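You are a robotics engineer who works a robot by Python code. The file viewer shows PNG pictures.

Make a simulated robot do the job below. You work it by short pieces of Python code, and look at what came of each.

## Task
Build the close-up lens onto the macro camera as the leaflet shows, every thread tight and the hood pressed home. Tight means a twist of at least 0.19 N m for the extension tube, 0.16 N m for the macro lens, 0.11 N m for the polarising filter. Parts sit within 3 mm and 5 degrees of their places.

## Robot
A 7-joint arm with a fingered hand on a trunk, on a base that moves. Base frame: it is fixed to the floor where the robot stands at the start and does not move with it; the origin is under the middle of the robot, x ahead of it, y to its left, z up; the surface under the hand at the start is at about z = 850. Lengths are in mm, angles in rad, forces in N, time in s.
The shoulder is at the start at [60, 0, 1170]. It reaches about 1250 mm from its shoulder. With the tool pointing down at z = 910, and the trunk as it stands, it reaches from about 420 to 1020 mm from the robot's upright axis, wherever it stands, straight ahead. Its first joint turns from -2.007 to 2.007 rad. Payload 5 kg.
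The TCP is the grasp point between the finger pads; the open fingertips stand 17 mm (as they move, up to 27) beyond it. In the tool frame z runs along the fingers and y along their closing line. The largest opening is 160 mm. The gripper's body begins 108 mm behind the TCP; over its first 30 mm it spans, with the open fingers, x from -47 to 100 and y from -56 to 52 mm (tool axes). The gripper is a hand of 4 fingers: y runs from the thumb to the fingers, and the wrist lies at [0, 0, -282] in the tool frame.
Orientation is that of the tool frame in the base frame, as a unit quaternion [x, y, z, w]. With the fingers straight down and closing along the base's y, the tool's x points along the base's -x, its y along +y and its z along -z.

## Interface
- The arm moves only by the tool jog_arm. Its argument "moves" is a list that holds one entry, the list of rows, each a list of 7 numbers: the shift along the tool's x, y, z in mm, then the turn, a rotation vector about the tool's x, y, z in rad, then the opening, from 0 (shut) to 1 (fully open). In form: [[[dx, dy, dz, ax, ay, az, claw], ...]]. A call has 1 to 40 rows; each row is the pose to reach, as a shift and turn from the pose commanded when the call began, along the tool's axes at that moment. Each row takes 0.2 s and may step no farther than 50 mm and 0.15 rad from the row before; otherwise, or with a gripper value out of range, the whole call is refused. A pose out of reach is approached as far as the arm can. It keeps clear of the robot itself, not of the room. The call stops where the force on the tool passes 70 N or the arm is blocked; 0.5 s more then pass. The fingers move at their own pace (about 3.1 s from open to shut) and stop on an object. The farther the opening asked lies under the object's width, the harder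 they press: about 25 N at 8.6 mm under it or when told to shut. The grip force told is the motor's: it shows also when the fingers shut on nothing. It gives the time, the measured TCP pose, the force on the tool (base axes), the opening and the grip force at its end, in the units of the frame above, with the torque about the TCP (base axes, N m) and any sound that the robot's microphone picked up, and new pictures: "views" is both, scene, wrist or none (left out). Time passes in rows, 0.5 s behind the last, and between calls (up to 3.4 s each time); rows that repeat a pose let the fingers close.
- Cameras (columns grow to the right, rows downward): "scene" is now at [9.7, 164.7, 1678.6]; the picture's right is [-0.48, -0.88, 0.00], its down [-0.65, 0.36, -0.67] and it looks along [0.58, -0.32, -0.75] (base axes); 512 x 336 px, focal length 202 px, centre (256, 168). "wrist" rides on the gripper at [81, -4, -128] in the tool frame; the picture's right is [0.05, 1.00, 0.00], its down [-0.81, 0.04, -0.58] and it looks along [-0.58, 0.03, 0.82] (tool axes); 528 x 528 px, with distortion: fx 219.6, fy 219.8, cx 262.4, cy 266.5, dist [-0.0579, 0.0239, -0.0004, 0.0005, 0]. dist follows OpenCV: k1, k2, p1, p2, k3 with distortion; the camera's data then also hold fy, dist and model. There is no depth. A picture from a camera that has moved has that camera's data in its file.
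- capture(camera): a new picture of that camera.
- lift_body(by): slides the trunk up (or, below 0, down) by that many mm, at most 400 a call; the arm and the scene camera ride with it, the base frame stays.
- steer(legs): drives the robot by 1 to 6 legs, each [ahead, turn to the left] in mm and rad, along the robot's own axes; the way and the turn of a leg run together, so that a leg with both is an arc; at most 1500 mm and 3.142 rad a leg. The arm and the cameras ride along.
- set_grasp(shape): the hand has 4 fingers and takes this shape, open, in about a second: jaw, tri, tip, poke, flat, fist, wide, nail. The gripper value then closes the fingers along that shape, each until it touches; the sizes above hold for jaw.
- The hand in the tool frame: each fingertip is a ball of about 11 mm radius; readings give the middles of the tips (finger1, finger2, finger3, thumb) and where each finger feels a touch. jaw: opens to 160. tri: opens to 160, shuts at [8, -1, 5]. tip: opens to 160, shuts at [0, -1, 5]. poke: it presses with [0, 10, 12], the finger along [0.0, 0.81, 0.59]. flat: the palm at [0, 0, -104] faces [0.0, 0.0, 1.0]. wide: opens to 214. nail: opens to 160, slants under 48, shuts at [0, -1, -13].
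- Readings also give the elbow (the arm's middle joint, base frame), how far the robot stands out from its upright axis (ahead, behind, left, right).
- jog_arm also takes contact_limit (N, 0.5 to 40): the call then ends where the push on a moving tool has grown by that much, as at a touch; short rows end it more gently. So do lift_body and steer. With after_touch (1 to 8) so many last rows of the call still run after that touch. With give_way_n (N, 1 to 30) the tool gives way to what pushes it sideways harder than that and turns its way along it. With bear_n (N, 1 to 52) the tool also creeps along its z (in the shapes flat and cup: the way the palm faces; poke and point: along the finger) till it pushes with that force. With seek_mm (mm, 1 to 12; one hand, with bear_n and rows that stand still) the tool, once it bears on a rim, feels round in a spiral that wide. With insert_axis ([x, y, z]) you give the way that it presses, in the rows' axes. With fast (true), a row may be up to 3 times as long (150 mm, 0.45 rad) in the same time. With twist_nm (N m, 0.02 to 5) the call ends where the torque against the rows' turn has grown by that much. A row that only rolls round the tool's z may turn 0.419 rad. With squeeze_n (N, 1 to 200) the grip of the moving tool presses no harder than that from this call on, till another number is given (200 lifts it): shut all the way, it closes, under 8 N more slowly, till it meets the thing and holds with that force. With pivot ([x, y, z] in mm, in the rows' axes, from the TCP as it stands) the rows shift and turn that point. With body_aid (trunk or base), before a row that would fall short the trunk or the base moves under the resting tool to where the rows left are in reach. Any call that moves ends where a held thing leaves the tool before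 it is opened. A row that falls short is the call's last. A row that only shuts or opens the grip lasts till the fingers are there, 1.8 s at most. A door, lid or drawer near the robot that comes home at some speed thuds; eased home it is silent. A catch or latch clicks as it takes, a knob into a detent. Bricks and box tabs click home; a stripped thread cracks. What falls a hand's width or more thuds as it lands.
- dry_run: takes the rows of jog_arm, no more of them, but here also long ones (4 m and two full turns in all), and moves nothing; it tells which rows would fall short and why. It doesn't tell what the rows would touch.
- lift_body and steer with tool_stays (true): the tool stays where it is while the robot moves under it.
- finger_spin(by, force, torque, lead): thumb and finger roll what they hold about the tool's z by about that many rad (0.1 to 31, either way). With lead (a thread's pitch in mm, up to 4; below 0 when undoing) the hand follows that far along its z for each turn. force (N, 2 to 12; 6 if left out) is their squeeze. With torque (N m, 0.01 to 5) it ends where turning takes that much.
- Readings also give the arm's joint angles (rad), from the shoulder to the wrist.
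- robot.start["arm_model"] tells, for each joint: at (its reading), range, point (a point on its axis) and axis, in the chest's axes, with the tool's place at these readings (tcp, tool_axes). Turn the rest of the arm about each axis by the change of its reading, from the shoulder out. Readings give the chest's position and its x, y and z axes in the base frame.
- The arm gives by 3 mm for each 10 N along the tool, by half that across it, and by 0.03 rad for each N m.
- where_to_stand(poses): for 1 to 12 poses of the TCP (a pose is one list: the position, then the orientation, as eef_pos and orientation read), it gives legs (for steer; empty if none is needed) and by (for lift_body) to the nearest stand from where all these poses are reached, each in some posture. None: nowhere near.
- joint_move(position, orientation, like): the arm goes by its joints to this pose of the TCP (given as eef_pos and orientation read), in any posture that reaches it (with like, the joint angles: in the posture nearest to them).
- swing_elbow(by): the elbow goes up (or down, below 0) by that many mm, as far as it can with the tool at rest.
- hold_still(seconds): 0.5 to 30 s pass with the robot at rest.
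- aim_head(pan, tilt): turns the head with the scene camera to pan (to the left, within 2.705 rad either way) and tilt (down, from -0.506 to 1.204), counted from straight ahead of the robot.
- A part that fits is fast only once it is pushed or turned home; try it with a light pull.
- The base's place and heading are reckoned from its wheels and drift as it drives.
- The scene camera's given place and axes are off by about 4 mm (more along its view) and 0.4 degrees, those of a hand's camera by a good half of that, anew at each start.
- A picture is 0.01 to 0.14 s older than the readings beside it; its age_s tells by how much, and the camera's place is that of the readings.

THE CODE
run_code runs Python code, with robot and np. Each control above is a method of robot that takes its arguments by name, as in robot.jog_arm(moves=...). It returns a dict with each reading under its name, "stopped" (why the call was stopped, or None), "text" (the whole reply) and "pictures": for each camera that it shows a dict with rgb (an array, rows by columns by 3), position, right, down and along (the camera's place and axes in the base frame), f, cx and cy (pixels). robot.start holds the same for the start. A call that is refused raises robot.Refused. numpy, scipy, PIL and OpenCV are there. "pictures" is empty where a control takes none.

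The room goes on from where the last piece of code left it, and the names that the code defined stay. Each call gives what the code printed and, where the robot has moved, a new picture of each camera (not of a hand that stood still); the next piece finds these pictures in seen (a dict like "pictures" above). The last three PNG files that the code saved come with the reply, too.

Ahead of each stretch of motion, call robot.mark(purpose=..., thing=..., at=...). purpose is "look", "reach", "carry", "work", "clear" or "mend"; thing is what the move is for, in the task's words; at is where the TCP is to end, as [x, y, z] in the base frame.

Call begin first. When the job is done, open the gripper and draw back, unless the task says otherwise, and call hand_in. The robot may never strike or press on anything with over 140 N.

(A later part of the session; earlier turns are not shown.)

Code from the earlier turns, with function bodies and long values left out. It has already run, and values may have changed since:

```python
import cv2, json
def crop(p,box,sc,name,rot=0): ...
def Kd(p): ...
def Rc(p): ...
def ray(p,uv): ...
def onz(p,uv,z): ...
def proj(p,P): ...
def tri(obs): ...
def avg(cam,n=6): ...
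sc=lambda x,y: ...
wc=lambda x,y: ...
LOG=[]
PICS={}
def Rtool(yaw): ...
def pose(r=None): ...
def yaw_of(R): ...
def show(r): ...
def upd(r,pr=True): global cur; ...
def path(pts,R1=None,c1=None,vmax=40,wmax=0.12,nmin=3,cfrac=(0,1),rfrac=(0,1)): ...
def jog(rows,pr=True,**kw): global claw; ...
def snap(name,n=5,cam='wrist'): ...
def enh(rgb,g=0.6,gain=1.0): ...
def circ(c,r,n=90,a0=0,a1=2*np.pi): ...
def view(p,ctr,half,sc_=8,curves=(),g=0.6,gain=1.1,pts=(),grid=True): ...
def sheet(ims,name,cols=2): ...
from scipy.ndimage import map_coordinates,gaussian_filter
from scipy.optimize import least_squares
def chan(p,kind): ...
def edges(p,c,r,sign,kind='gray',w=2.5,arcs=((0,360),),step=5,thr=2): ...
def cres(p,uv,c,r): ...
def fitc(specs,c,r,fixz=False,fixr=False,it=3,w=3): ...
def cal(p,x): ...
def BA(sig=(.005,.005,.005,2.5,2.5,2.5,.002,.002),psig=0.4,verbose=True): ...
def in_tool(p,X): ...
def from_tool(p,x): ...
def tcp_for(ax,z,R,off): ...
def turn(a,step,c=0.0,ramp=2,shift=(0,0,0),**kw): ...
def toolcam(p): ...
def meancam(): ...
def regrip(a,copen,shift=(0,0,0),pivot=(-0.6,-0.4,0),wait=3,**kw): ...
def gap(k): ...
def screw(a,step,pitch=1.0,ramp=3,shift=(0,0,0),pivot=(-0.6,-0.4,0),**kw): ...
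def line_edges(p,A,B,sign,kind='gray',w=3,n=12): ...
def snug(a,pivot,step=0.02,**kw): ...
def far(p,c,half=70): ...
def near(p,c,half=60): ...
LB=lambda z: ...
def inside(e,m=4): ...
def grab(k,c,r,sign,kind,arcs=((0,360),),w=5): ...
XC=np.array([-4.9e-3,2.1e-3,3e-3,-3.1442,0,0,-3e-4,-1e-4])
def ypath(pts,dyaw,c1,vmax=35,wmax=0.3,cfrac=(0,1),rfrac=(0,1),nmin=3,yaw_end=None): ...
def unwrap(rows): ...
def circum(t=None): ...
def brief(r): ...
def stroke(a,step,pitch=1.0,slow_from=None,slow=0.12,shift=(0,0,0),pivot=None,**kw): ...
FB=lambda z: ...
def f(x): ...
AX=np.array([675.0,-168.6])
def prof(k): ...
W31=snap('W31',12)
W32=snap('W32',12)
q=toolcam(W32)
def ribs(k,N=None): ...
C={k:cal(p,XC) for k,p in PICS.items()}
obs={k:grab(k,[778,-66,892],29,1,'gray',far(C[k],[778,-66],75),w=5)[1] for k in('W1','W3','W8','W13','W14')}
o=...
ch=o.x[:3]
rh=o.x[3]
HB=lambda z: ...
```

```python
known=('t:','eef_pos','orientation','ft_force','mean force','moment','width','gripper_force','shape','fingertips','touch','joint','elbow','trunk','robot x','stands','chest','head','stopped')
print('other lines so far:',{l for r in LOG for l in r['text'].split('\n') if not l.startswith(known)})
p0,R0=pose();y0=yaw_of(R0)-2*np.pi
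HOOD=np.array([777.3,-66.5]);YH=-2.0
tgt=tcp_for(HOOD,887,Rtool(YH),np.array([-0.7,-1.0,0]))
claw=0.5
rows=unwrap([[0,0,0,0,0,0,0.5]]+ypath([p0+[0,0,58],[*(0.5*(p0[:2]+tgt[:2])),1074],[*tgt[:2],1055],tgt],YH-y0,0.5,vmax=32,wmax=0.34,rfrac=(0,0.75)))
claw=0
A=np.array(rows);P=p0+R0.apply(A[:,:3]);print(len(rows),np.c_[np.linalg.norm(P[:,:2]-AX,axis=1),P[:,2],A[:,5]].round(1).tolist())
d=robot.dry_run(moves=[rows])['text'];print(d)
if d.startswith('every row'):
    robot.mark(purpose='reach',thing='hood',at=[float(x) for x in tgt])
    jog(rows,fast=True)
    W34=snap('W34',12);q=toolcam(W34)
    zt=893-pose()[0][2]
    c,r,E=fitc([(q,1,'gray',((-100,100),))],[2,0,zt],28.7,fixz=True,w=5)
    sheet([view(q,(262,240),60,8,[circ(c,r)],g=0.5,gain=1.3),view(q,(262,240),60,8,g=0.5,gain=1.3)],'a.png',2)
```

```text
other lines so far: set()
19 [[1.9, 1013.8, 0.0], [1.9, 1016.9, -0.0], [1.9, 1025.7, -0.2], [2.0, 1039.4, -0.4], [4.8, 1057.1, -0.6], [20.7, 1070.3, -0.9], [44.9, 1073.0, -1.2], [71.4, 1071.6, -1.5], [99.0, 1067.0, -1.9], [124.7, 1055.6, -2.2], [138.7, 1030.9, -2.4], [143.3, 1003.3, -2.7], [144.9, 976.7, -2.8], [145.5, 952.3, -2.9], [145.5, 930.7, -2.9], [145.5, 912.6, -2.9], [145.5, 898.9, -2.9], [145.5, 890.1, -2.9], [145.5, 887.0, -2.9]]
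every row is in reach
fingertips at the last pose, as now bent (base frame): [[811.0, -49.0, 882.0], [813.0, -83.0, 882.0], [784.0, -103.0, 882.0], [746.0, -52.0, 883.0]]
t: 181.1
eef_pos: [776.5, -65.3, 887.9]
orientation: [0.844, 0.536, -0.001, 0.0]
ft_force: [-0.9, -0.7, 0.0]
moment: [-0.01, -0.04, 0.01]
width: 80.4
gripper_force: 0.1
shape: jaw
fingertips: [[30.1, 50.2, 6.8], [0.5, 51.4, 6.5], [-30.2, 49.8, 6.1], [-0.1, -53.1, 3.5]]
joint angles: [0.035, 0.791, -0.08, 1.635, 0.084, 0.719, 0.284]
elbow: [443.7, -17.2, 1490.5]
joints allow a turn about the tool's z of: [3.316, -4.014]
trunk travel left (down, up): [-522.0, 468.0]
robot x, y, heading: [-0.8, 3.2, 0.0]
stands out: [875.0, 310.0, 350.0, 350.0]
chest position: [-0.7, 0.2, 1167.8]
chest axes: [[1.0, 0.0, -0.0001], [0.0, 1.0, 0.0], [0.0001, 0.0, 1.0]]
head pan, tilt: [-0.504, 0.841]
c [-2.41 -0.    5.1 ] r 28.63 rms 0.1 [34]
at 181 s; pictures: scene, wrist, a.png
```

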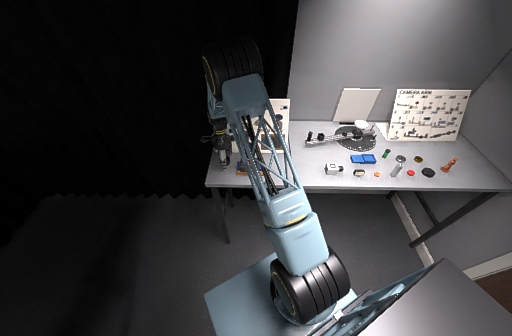

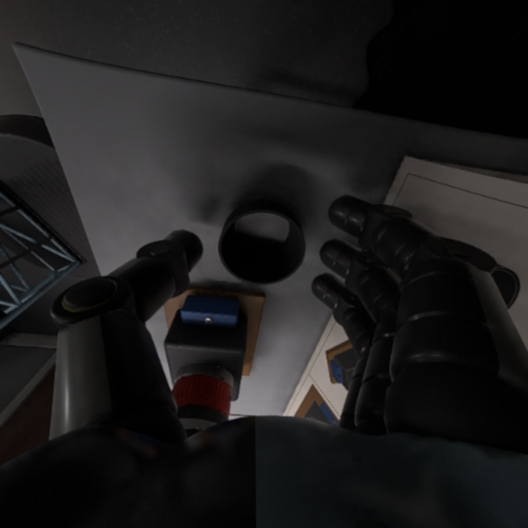

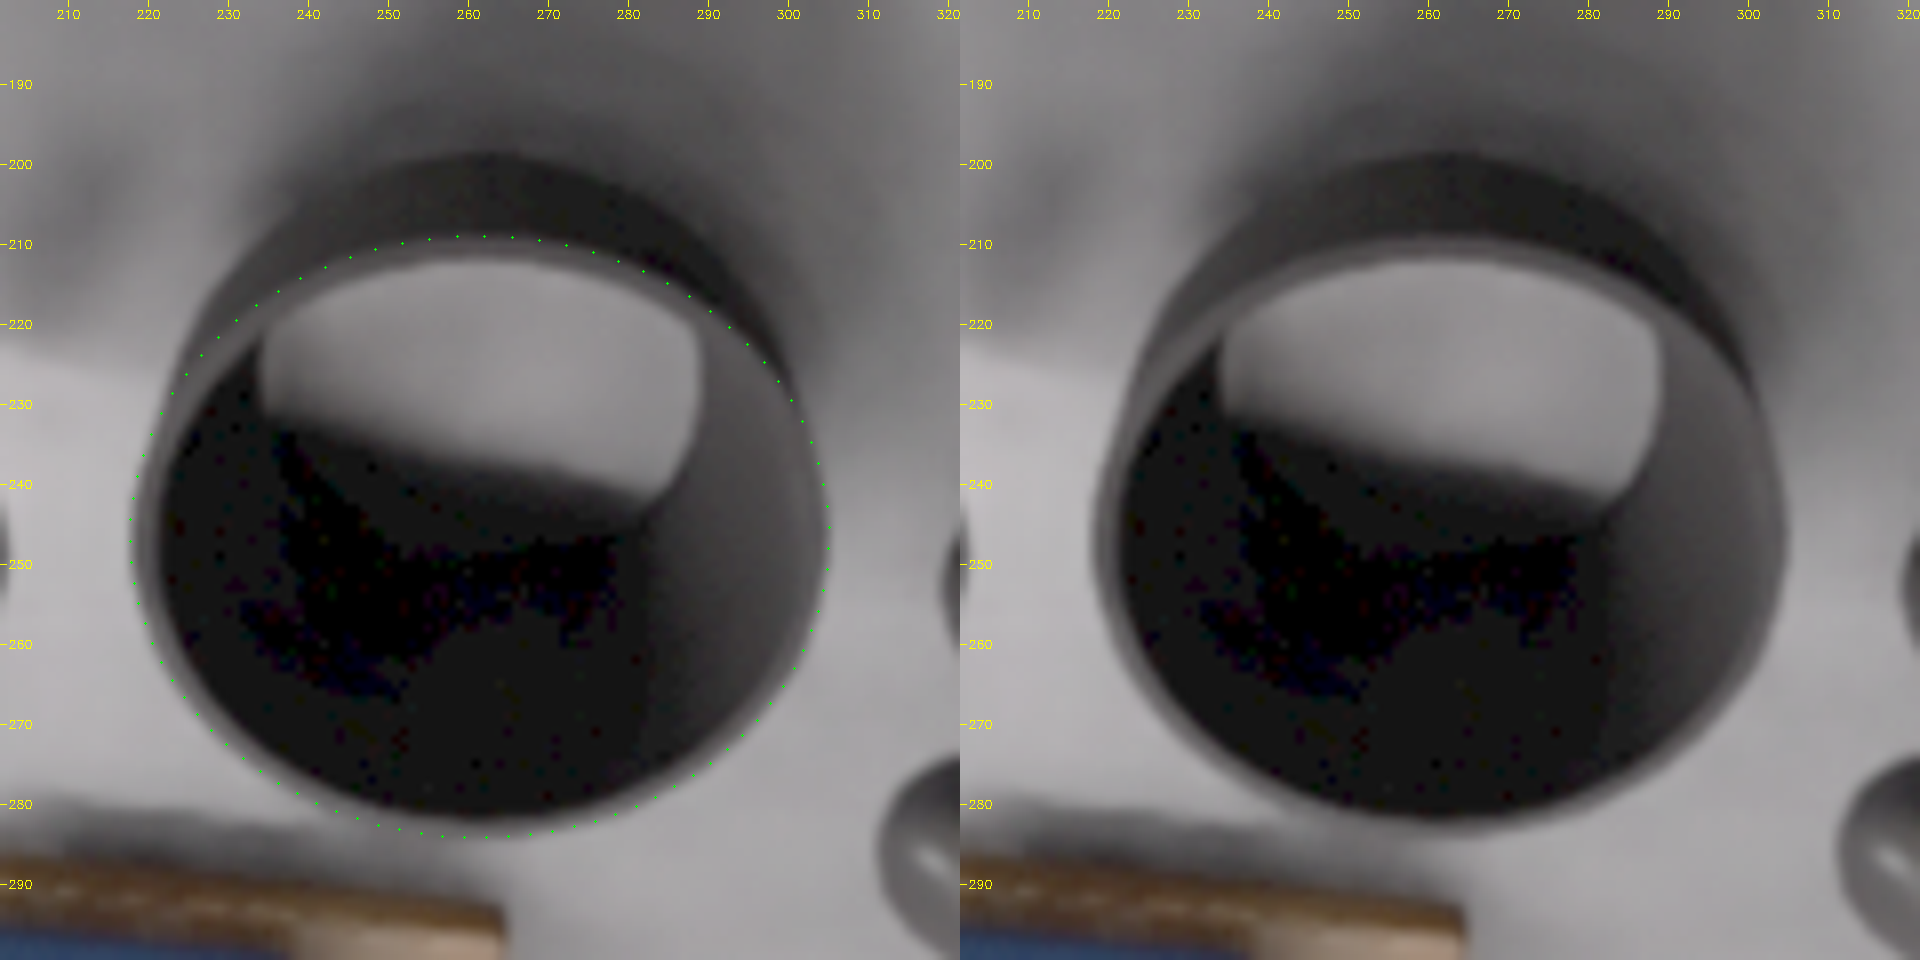

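```python
rows=[[1.7,0,0.5,0,0,0,0.46],[3.3,-0.2,1,0,0,0,0.42]]+[[3.3,-0.2,1,0,0,0,0]]*7
jog(rows,squeeze_n=16)
W35=snap('W35',12);q=toolcam(W35)
zt=893-pose()[0][2]
c,r,E=fitc([(q,1,'gray',((-60,35),))],[1,0,zt],28.63,fixz=True,fixr=True,w=4);print(circum())
sheet([view(q,(262,240),60,8,[circ(c,r)],g=0.5,gain=1.3)],'a.png',1)
```

```text
t: 184.2
eef_pos: [778.7, -64.5, 888.3]
orientation: [0.844, 0.536, -0.001, 0.0]
ft_force: [0.1, -1.0, 0.1]
mean force: [-0.04, 0.21, 0.06]
moment: [0.02, 0.01, 0.02]
width: 43.7
gripper_force: 16.0
shape: jaw
fingertips: [[29.6, 19.5, 5.5], [0.3, 37.5, 6.2], [-29.8, 23.6, 5.6], [0.4, -37.6, 3.9]]
touch: [[24.2, 13.7, 6.7], [0.5, 30.5, 5.9], [-25.5, 18.0, 6.4], [-1.7, -29.1, 3.6]]
joint angles: [0.031, 0.794, -0.08, 1.63, 0.084, 0.721, 0.288]
elbow: [449.0, -17.8, 1487.1]
joints allow a turn about the tool's z of: [3.316, -4.014]
trunk travel left (down, up): [-522.0, 468.0]
robot x, y, heading: [-0.8, 3.2, 0.0]
stands out: [862.0, 310.0, 350.0, 350.0]
chest position: [-0.7, 0.2, 1167.8]
chest axes: [[1.0, 0.0, -0.0001], [0.0, 1.0, 0.0], [0.0001, 0.0, 1.0]]
head pan, tilt: [-0.504, 0.841]
c [ 0.99 -0.4   4.7 ] r 28.63 rms 0.84 [19]
[-1.62528977 -0.54810051]
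at 184 s; pictures: scene, wrist, a.png
```

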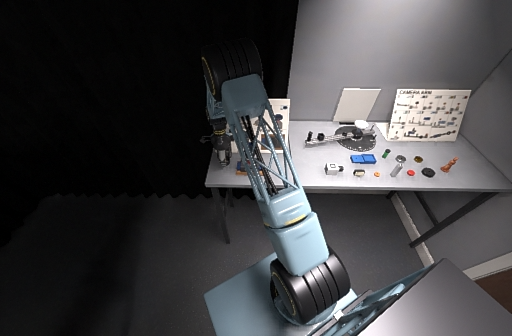

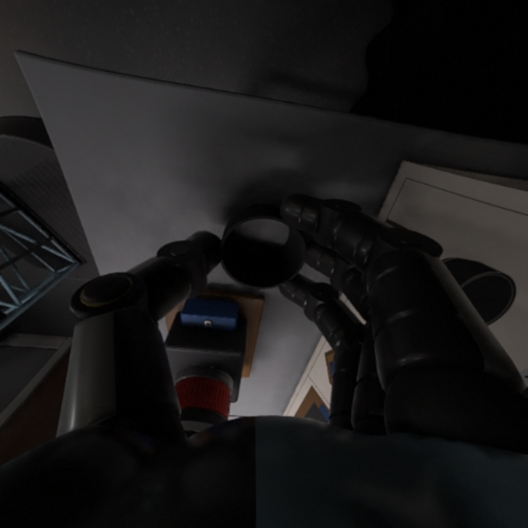

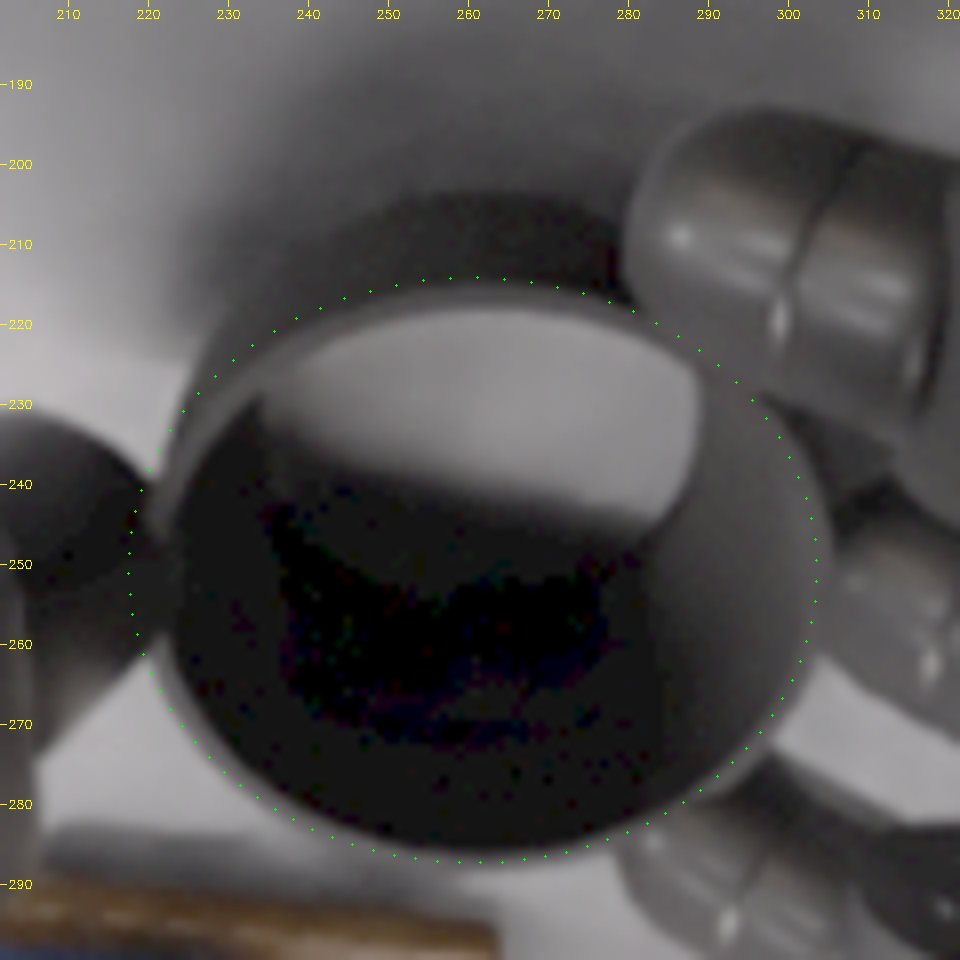

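```python
p0,R0=pose();AX=np.array([675.1,-168.7]);off=np.array([-1.3,-0.6,0])
tgt=tcp_for(AX,1063,Rtool(YH),off)
rows=ypath([p0+[0,0,165],[*(0.6*p0[:2]+0.4*tgt[:2]),1084],[*tgt[:2],1082],tgt],YH-yaw_of(R0),0.0,vmax=34,wmax=0.13)
A=np.array(rows);P=p0+R0.apply(A[:,:3]);print(np.c_[np.linalg.norm(P[:,:2]-AX,axis=1),P[:,2]].round(0).tolist())
d=robot.dry_run(moves=[rows])['text'];print(d)
if d.startswith('every row'):
    robot.mark(purpose='carry',thing='hood',at=[float(x) for x in tgt])
    jog(rows)
    W36=snap('W36',16);q=toolcam(W36);print(circum())
    sheet([view(q,(262,235),65,7,g=0.5,gain=1.3),view(q,(262,195),45,10,g=0.55,gain=1.2)],'a.png',2)
```

```text
[[147.0, 892.0], [147.0, 904.0], [147.0, 922.0], [147.0, 944.0], [147.0, 971.0], [145.0, 1001.0], [141.0, 1032.0], [128.0, 1061.0], [101.0, 1076.0], [72.0, 1082.0], [45.0, 1083.0], [22.0, 1082.0], [5.0, 1077.0], [1.0, 1067.0], [1.0, 1063.0]]
every row is in reach
fingertips at the last pose, as now bent (base frame): [[707.0, -148.0, 1055.0], [711.0, -183.0, 1055.0], [686.0, -204.0, 1055.0], [642.0, -151.0, 1057.0]]
t: 187.6
eef_pos: [675.5, -166.5, 1061.6]
orientation: [0.841, 0.541, 0.001, 0.003]
ft_force: [-0.4, -0.6, 0.6]
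moment: [0.04, 0.0, 0.0]
width: 42.7
gripper_force: 16.3
shape: jaw
fingertips: [[29.6, 19.4, 5.2], [0.3, 37.5, 6.2], [-29.8, 23.6, 5.6], [-1.1, -39.2, 4.1]]
touch: [[23.9, 14.0, 6.6], [0.3, 28.9, 6.8], [-25.4, 18.4, 5.8], [-1.4, -29.4, 3.5]]
joint angles: [0.166, 0.443, -0.124, 1.813, 0.066, 0.887, 0.112]
elbow: [309.0, -47.2, 1599.5]
joints allow a turn about the tool's z of: [3.665, -4.014]
trunk travel left (down, up): [-522.0, 468.0]
robot x, y, heading: [-0.8, 3.2, 0.0]
stands out: [757.0, 310.0, 350.0, 350.0]
chest position: [-0.5, 0.1, 1167.8]
chest axes: [[1.0, 0.0, -0.0003], [0.0, 1.0, 0.0], [0.0003, 0.0, 1.0]]
head pan, tilt: [-0.504, 0.841]
[-1.72832056 -1.5291051 ]
at 188 s; pictures: scene, wrist, a.png
```

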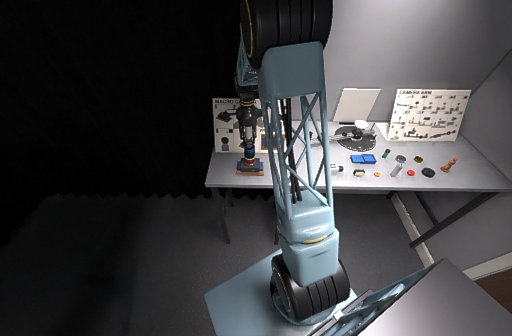

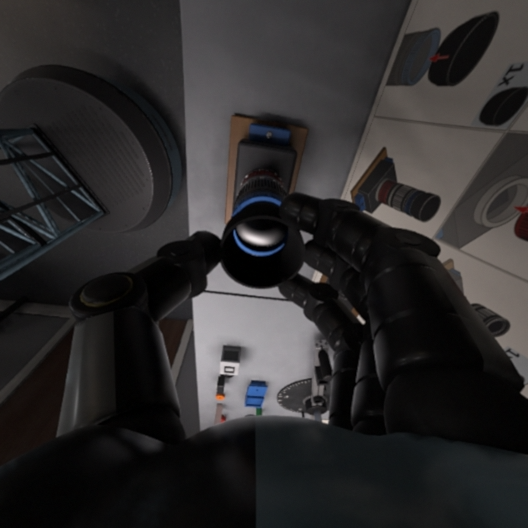

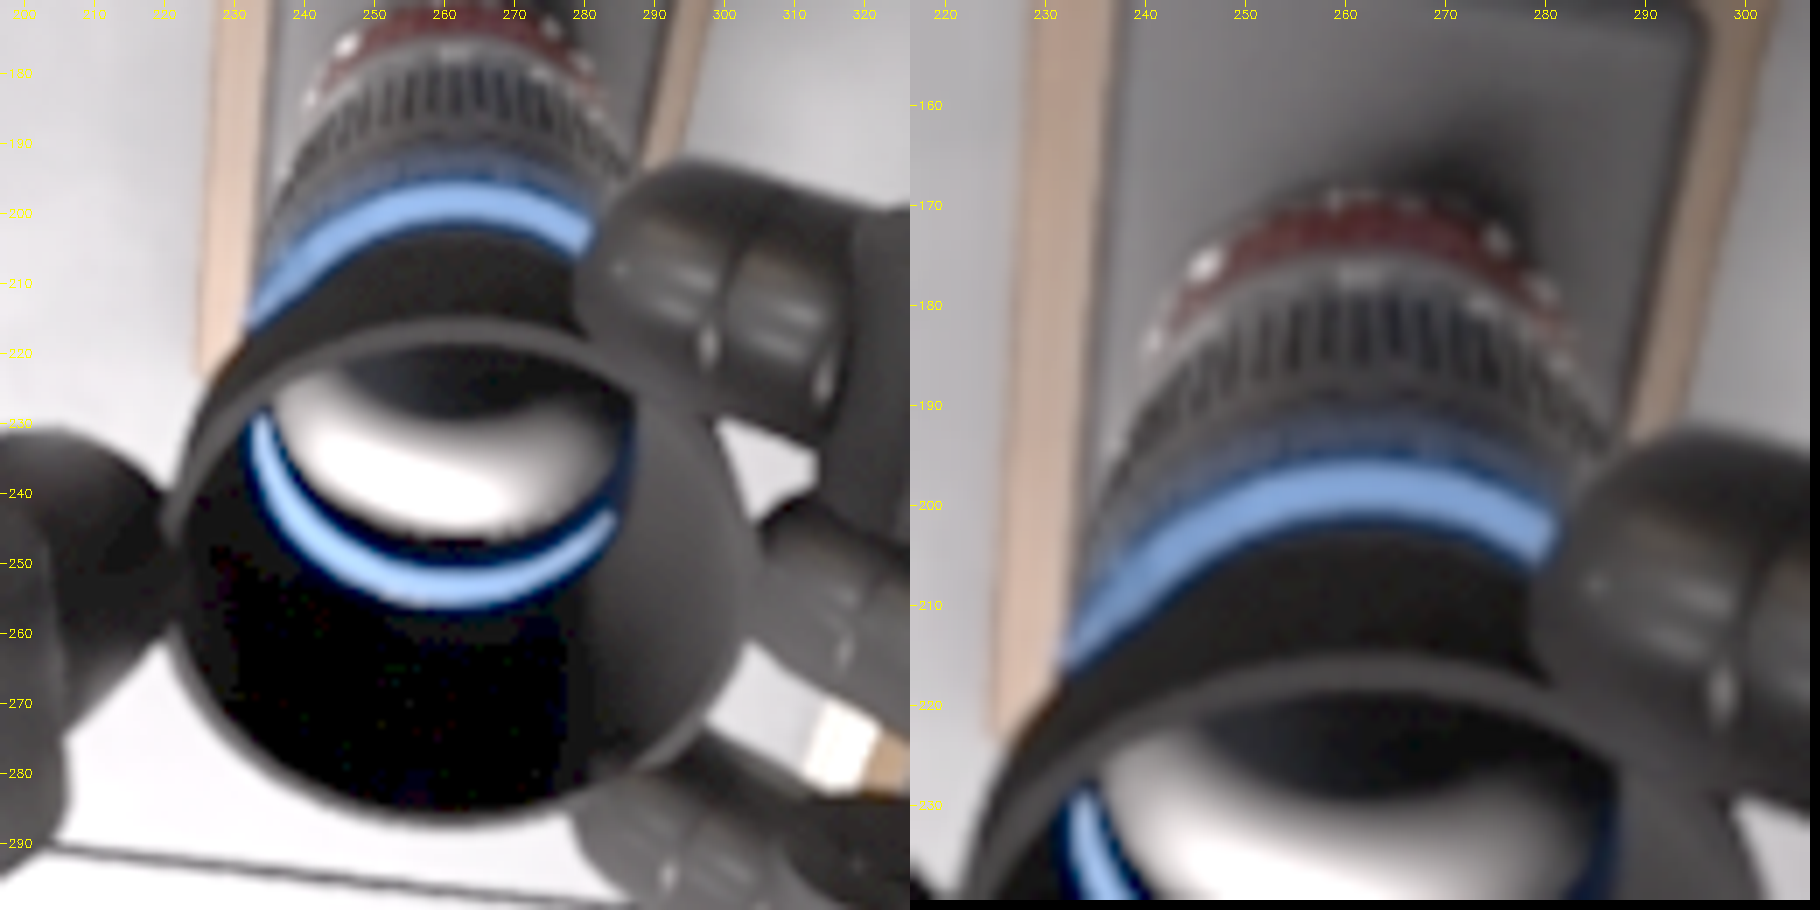

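```python
zc=pose()[0][2]
zf=1017.3-zc
fi,_,E=fitc([(q,1,'b',((-75,45),))],[1,0,zf],23.85,fixz=True,fixr=True,w=3)
fo,_,E2=fitc([(q,-1,'b',((145,235),))],[1,0,zf],27.4,fixz=True,fixr=True,w=3)
print('joint');o=least_squares(lambda x:np.r_[cres(q,E[0][1],x,23.85),cres(q,E2[0][1],x,27.4)],fi);print(o.x)
ht,_,E3=fitc([(q,1,'gray',((-65,30),))],[1.7,0.5,4.7],28.63,fixz=True,fixr=True,w=3)
hi,_,E4=fitc([(q,-1,'gray',((150,215),))],[1.7,0.5,4.7],26.6,fixz=True,fixr=True,w=3)
hb,rhb,E5=fitc([(q,-1,'b',((-75,45),))],[1.5,0,-35.3],23.0,fixz=True,w=3)
hl,_,E6=fitc([(q,1,'b',((150,225),))],[1.7,0.5,-15.5],28.63,fixz=True,fixr=True,w=3)
q34=toolcam(W34)
hl0,_,_=fitc([(q34,1,'gray',((120,240),))],[-2.4,0,5.1-20.2],28.63,fixz=True,fixr=True,w=3)
sheet([view(q,(262,235),60,9,[circ(fi,23.85),circ(fo,27.4),circ(hb,rhb),circ(ht,28.63)],g=0.5,gain=1.3)],'a.png',1)
```

```text
c [  4.67   0.84 -44.3 ] r 23.85 rms 0.07 [24]
Traceback (most recent call last):
  File "code5", line 39, in f
    return np.concatenate([cres(p,uv,cc,r if fixr else x[3]) for p,uv in E])
                           ~~~~^^^^^^^^^^^^^^^^^^^^^^^^^^^^^
  File "code5", line 27, in cres
    X=onz(p,uv,c[2]);d=X[:,:2]-c[:2];n=np.linalg.norm(d,axis=1)
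  File "code2", line 13, in onz
    r=ray(p,uv); o=np.array(p['position'],float)
  File "code2", line 9, in ray
    n=cv2.undistortPoints(np.array(uv,float).reshape(-1,1,2),K,d).reshape(-1,2)
      ~~~~~~~~~~~~~~~~~~~^^^^^^^^^^^^^^^^^^^^^^^^^^^^^^^^^^^^^^^^
cv2.error: OpenCV(4.12.0) /io/opencv/modules/calib3d/src/undistort.dispatch.cpp:347: error: (-215:Assertion failed) CV_IS_MAT(_src) && CV_IS_MAT(_dst) && (_src->rows == 1 || _src->cols == 1) && (_dst->rows == 1 || _dst->cols == 1) && _src->cols + _src->rows - 1 == _dst->rows + _dst->cols - 1 && (CV_MAT_TYPE(_src->type) == CV_32FC2 || CV_MAT_TYPE(_src->type) == CV_64FC2) && (CV_MAT_TYPE(_dst->type) == CV_32FC2 || CV_MAT_TYPE(_dst->type) == CV_64FC2) in function 'cvUndistortPointsInternal'
at 188 s; pictures: none, as the robot has not moved
```

```python
fo,_,E2=fitc([(q,-1,'b',((145,235),))],fi,27.4,fixz=True,fixr=True,w=3)
print('joint');o=least_squares(lambda x:np.r_[cres(q,E[0][1],x,23.85),cres(q,E2[0][1],x,27.4)],fi);print(o.x)
ht,_,E3=fitc([(q,1,'gray',((-65,30),))],[1.7,0.5,4.7],28.63,fixz=True,fixr=True,w=3)
hi,_,E4=fitc([(q,-1,'gray',((150,215),))],[1.7,0.5,4.7],26.6,fixz=True,fixr=True,w=3)
hb,rhb,E5=fitc([(q,-1,'b',((-75,45),))],[2.5,0,-35.3],23.0,fixz=True,w=3)
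hl,_,E6=fitc([(q,1,'b',((150,225),))],[1.7,0.5,-15.5],28.63,fixz=True,fixr=True,w=3)
q34=toolcam(W34)
hl0,_,_=fitc([(q34,1,'gray',((120,240),))],[-2.4,0,5.1-20.2],28.63,fixz=True,fixr=True,w=3)
hb0,rhb0,_=fitc([(q34,-1,'gray',((25,110),(250,285)))],[-2.4,0,853-887.9],23,fixz=True,w=3)
sheet([view(q,(262,235),60,9,[circ(fi,23.85),circ(fo,27.4),circ(hb,rhb),circ(ht,28.63)],g=0.5,gain=1.3),view(q34,(262,235),60,9,[circ(hb0,rhb0)],g=0.5,gain=1.3)[:, :900]],'a.png',1)
```

```text
c [  4.5    0.85 -44.3 ] r 27.4 rms 0.21 [18]
joint
[  4.44231768   0.81093412 -43.9768475 ]
c [ 1.87 -0.13  4.7 ] r 28.63 rms 0.05 [19]
c [1.59 0.44 4.7 ] r 26.6 rms 0.0 [1]
c [  4.32  -0.33 -35.3 ] r 23.02 rms 0.08 [24]
c [ -0.21   2.   -15.5 ] r 28.63 rms 0.85 [13]
c [ -1.8    0.24 -15.1 ] r 28.63 rms 0.21 [20]
c [  0.58   0.23 -34.9 ] r 22.19 rms 0.16 [16]
at 188 s; pictures: none, as the robot has not moved
```

```python
rows=[[-2.7*min(1,i/2),0.8*min(1,i/2),z,0,0,0,0] for i,z in enumerate([1.5,3.5,5.5,7,8.5,10,11.5,13,14.5,16,17.5],1)]
jog(rows,contact_limit=3)
W37=snap('W37',16);q=toolcam(W37);print(circum())
sheet([view(q,(262,235),65,7,g=0.5,gain=1.3),view(q,(262,195),45,10,g=0.55,gain=1.2)],'a.png',2)
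```

```text
t: 190.1
eef_pos: [676.6, -170.5, 1049.1]
orientation: [0.842, 0.54, 0.001, 0.002]
ft_force: [-0.1, -0.7, 1.1]
moment: [-0.01, -0.01, -0.02]
width: 43.1
gripper_force: 16.4
shape: jaw
fingertips: [[29.6, 19.4, 5.2], [0.3, 37.5, 6.2], [-29.8, 23.6, 5.6], [-1.1, -39.2, 4.1]]
touch: [[23.4, 13.6, 6.0], [1.0, 28.6, 6.1], [-25.0, 19.0, 6.4], [-2.1, -29.2, 3.6]]
joint angles: [0.171, 0.459, -0.124, 1.819, 0.07, 0.864, 0.103]
elbow: [315.1, -51.4, 1597.7]
joints allow a turn about the tool's z of: [3.665, -4.014]
trunk travel left (down, up): [-522.0, 468.0]
robot x, y, heading: [-0.8, 3.2, 0.0]
stands out: [758.0, 310.0, 350.0, 350.0]
chest position: [-0.7, 0.1, 1167.7]
chest axes: [[1.0, 0.0, 0.0], [0.0, 1.0, 0.0], [0.0, 0.0, 1.0]]
head pan, tilt: [-0.504, 0.841]
stopped in row 10: the force on the tool changed by as much as was asked; the commanded pose now lies on the row's line, as far along as the tool got
[-1.72832056 -1.5291051 ]
at 190 s; pictures: scene, wrist, a.png
```

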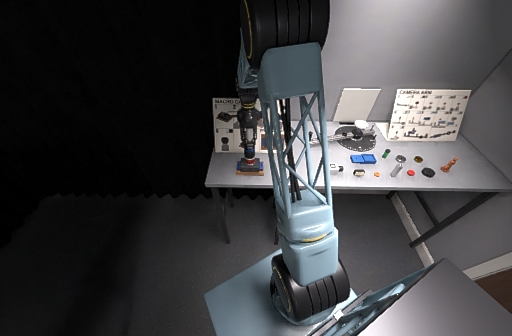

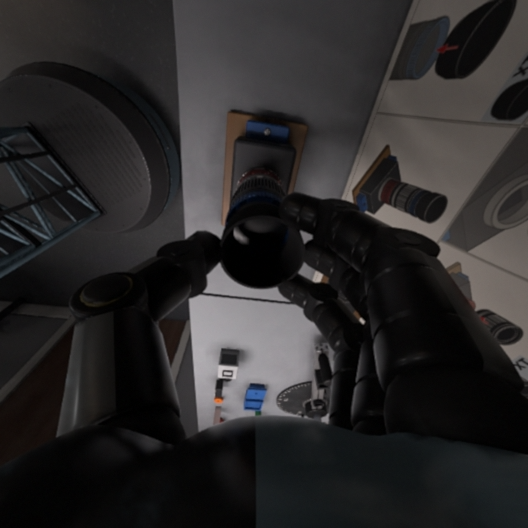

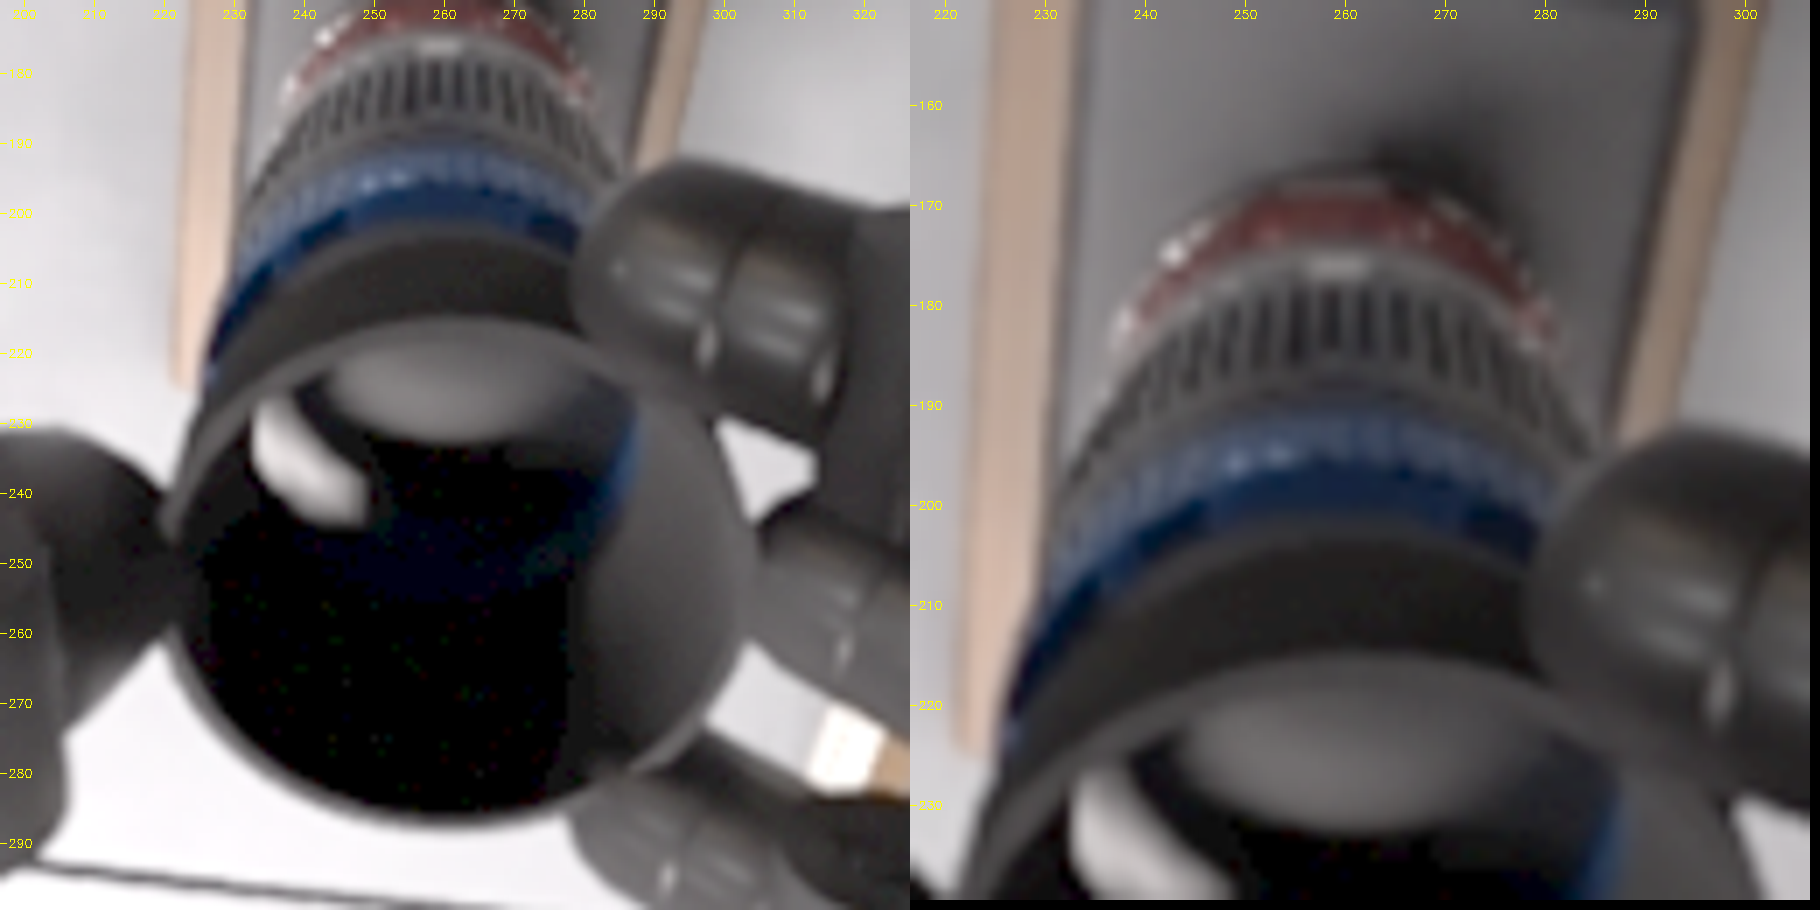

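```python
zc=pose()[0][2];zf=1017.3-zc
fo,_,E2=fitc([(q,1,'g',((145,235),))],[1.3,-0.8,zf],27.4,fixz=True,fixr=True,w=2.5)
fb,_,E3=fitc([(q,-1,'blue',((145,235),))],[1.3,-0.8,zf-12],27.5,fixz=True,fixr=True,w=2.5)
hl,_,E6=fitc([(q,1,'blue',((150,235),))],[1.7,0,-15.5],28.63,fixz=True,fixr=True,w=3)
ht,_,E3=fitc([(q,1,'gray',((-65,30),))],[1.7,0.5,4.7],28.63,fixz=True,fixr=True,w=3)
tb,_,_=fitc([(q,-1,'red',((130,230),))],[1,0,917.6-zc],26.78,fixz=True,fixr=True,w=3)
q36=toolcam(W36)
tb6,_,_=fitc([(q36,-1,'red',((130,230),))],[4,1,917.6-1061.6],26.78,fixz=True,fixr=True,w=3)
sheet([view(q,(262,220),50,10,[circ(fo,27.4),circ(fb,27.5),circ(hl,28.63),circ(ht,28.63)],g=0.5,gain=1.3)],'a.png',1)
```

```text
c [  0.21  -0.96 -31.8 ] r 27.4 rms 0.23 [17]
c [  0.29  -1.45 -43.8 ] r 27.5 rms 0.22 [18]
c [ -0.15  -0.97 -15.5 ] r 28.63 rms 0.57 [10]
c [ 2.05 -0.19  4.7 ] r 28.63 rms 0.06 [19]
c [   0.9    -2.02 -131.5 ] r 26.78 rms 0.36 [20]
c [   4.5     0.51 -144.  ] r 26.78 rms 0.15 [18]
at 190 s; pictures: a.png
```

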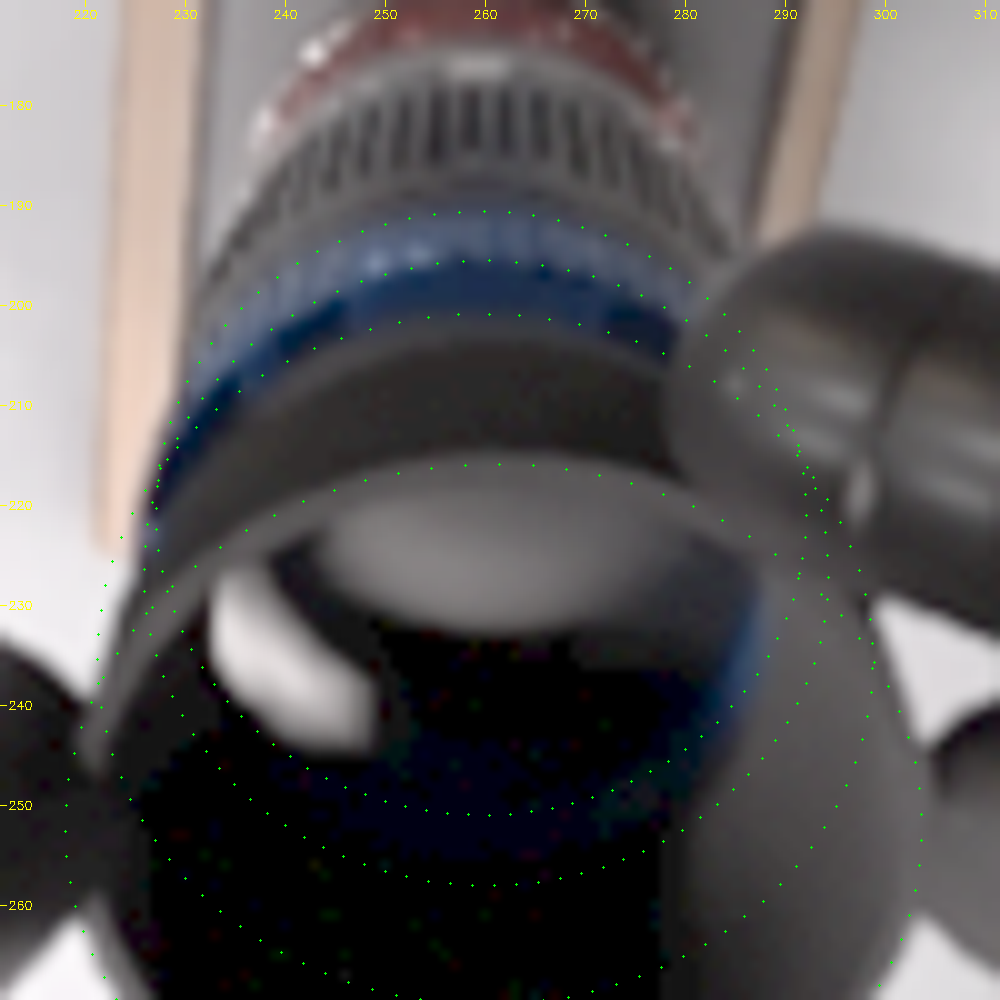

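```python
robot.mark(purpose='work',thing='hood',at=[676,-169.5,1044])
rows=[[0.6*min(1,i/2),-0.5*min(1,i/2),0,0,0,0,0] for i in range(1,9)]
jog(rows,bear_n=15,squeeze_n=25)
W38=snap('W38',16);q=toolcam(W38);print(circum())
sheet([view(toolcam(W37),(262,220),50,9,g=0.5,gain=1.3),view(q,(262,220),50,9,g=0.5,gain=1.3)],'a.png',2)
```

```text
t: 191.8
eef_pos: [676.7, -169.6, 1047.0]
orientation: [0.842, 0.539, 0.001, 0.006]
ft_force: [-1.2, 0.8, 14.7]
mean force: [-0.91, 1.1, 13.9]
moment: [-0.2, -0.11, -0.04]
width: 42.8
gripper_force: 25.4
shape: jaw
fingertips: [[29.8, 17.8, 5.4], [0.7, 36.5, 5.0], [-30.8, 22.9, 6.1], [-1.1, -39.2, 4.1]]
touch: [[23.9, 12.8, 5.4], [-0.4, 29.4, 6.5], [-25.2, 17.0, 5.6], [-2.5, -28.6, 3.7]]
joint angles: [0.168, 0.461, -0.126, 1.822, 0.066, 0.853, 0.108]
elbow: [317.6, -48.0, 1597.2]
joints allow a turn about the tool's z of: [3.665, -4.014]
trunk travel left (down, up): [-522.0, 468.0]
robot x, y, heading: [-0.8, 3.2, 0.0]
stands out: [757.0, 310.0, 350.0, 350.0]
chest position: [-0.2, 0.3, 1167.4]
chest axes: [[1.0, 0.0, 0.0006], [0.0, 1.0, -0.0003], [-0.0006, 0.0003, 1.0]]
head pan, tilt: [-0.504, 0.841]
[-2.35116618 -1.64620991]
at 192 s; pictures: scene, wrist, a.png
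```

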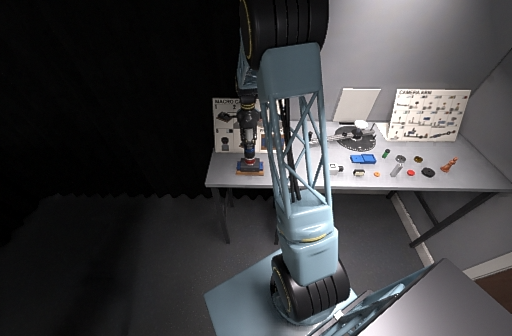

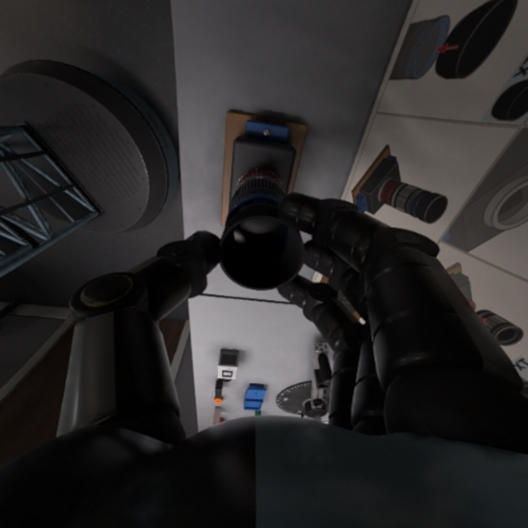

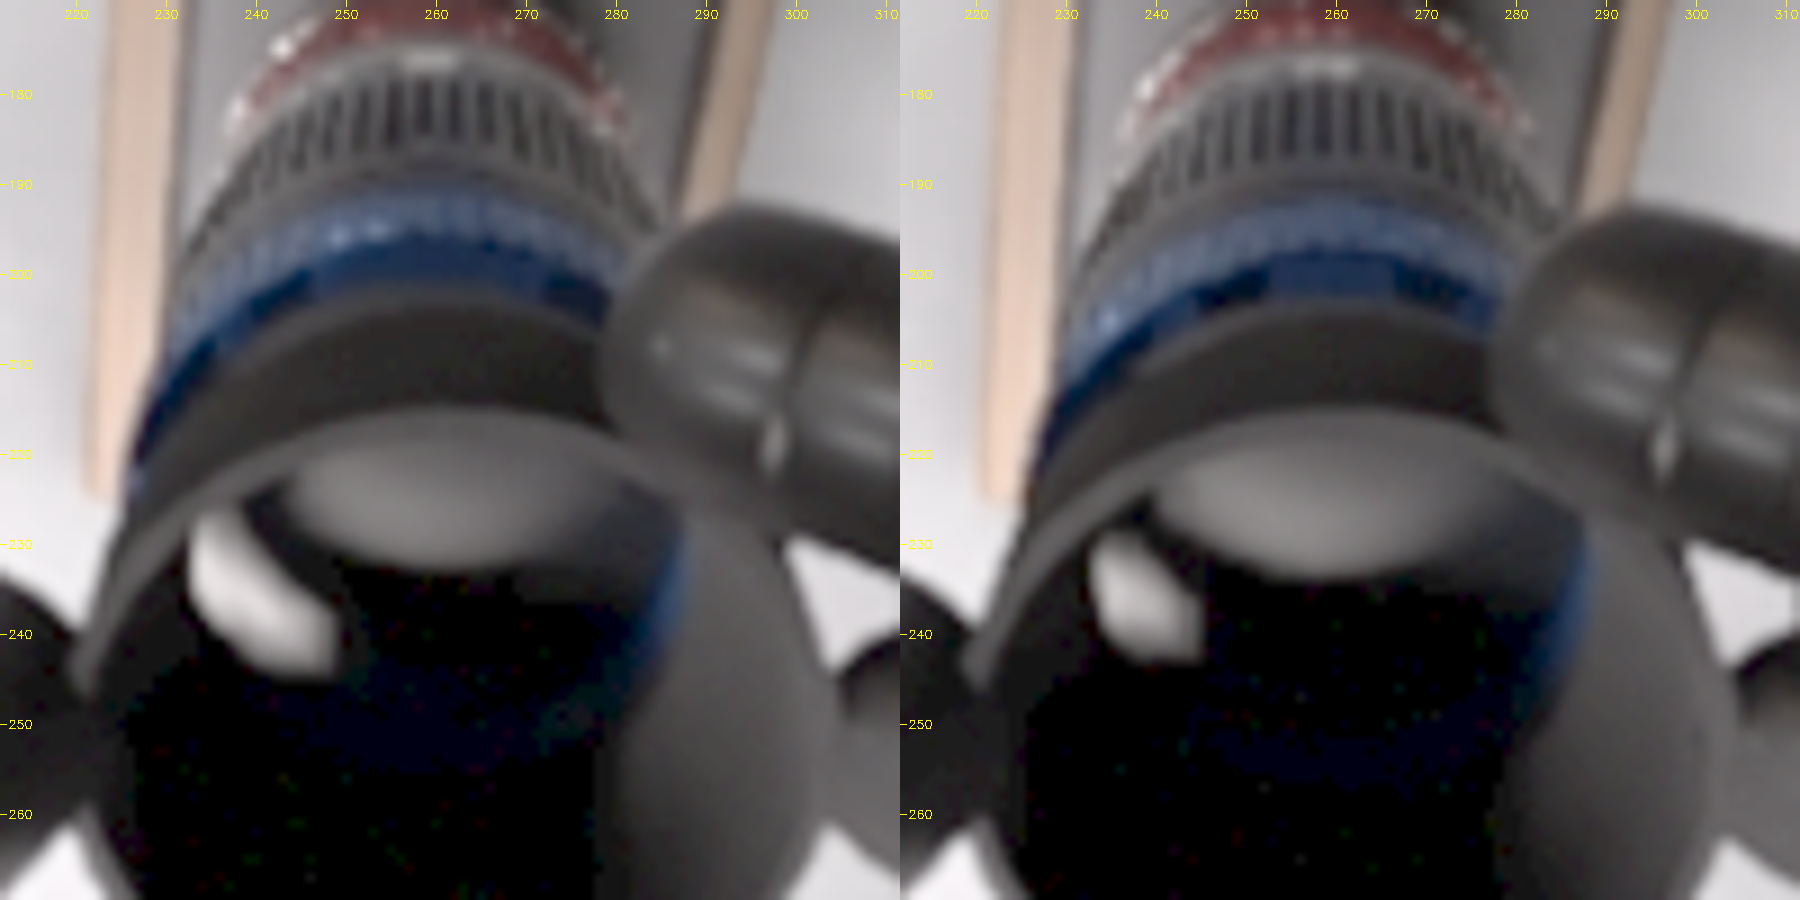

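```python
C={k:cal(p,XC) for k,p in PICS.items()}
# rectify the leaflet
u=np.array([-0.49,-0.872,0]);BR=np.array([673.0,-409.5,860]);TL=np.array([1020.,-125,1113])
w=(TL-BR)-((TL-BR)@u)*u;w/=np.linalg.norm(w)
def rect(k,u0,u1,w0,w1,s=4):
    U,Wv=np.meshgrid(np.arange(u0,u1,1/s),np.arange(w1,w0,-1/s))
    P=BR+U[...,None]*u+Wv[...,None]*w
    uv=proj(C[k],P.reshape(-1,3)).reshape(U.shape+(2,)).astype(np.float32)
    return enh(cv2.remap(PICS[k]['rgb'],uv[...,0],uv[...,1],cv2.INTER_CUBIC),0.6,1.1)
sheet([rect(k,-320,-180,-5,150,4) for k in('W17','W21','W27','W31','W5','W36')],'a.png',3)
sheet([view(C['W34'],(20,50),20,12),view(C['W2'],(335,208),20,12),view(C['W23'],(262,70),20,12),view(C['W0'],(272,113),20,12),view(C['W19'],(508,25),20,12),view(C['W35'],(20,55),20,12)],'b.png',3)
```

```text
at 192 s; pictures: a.png, b.png
```

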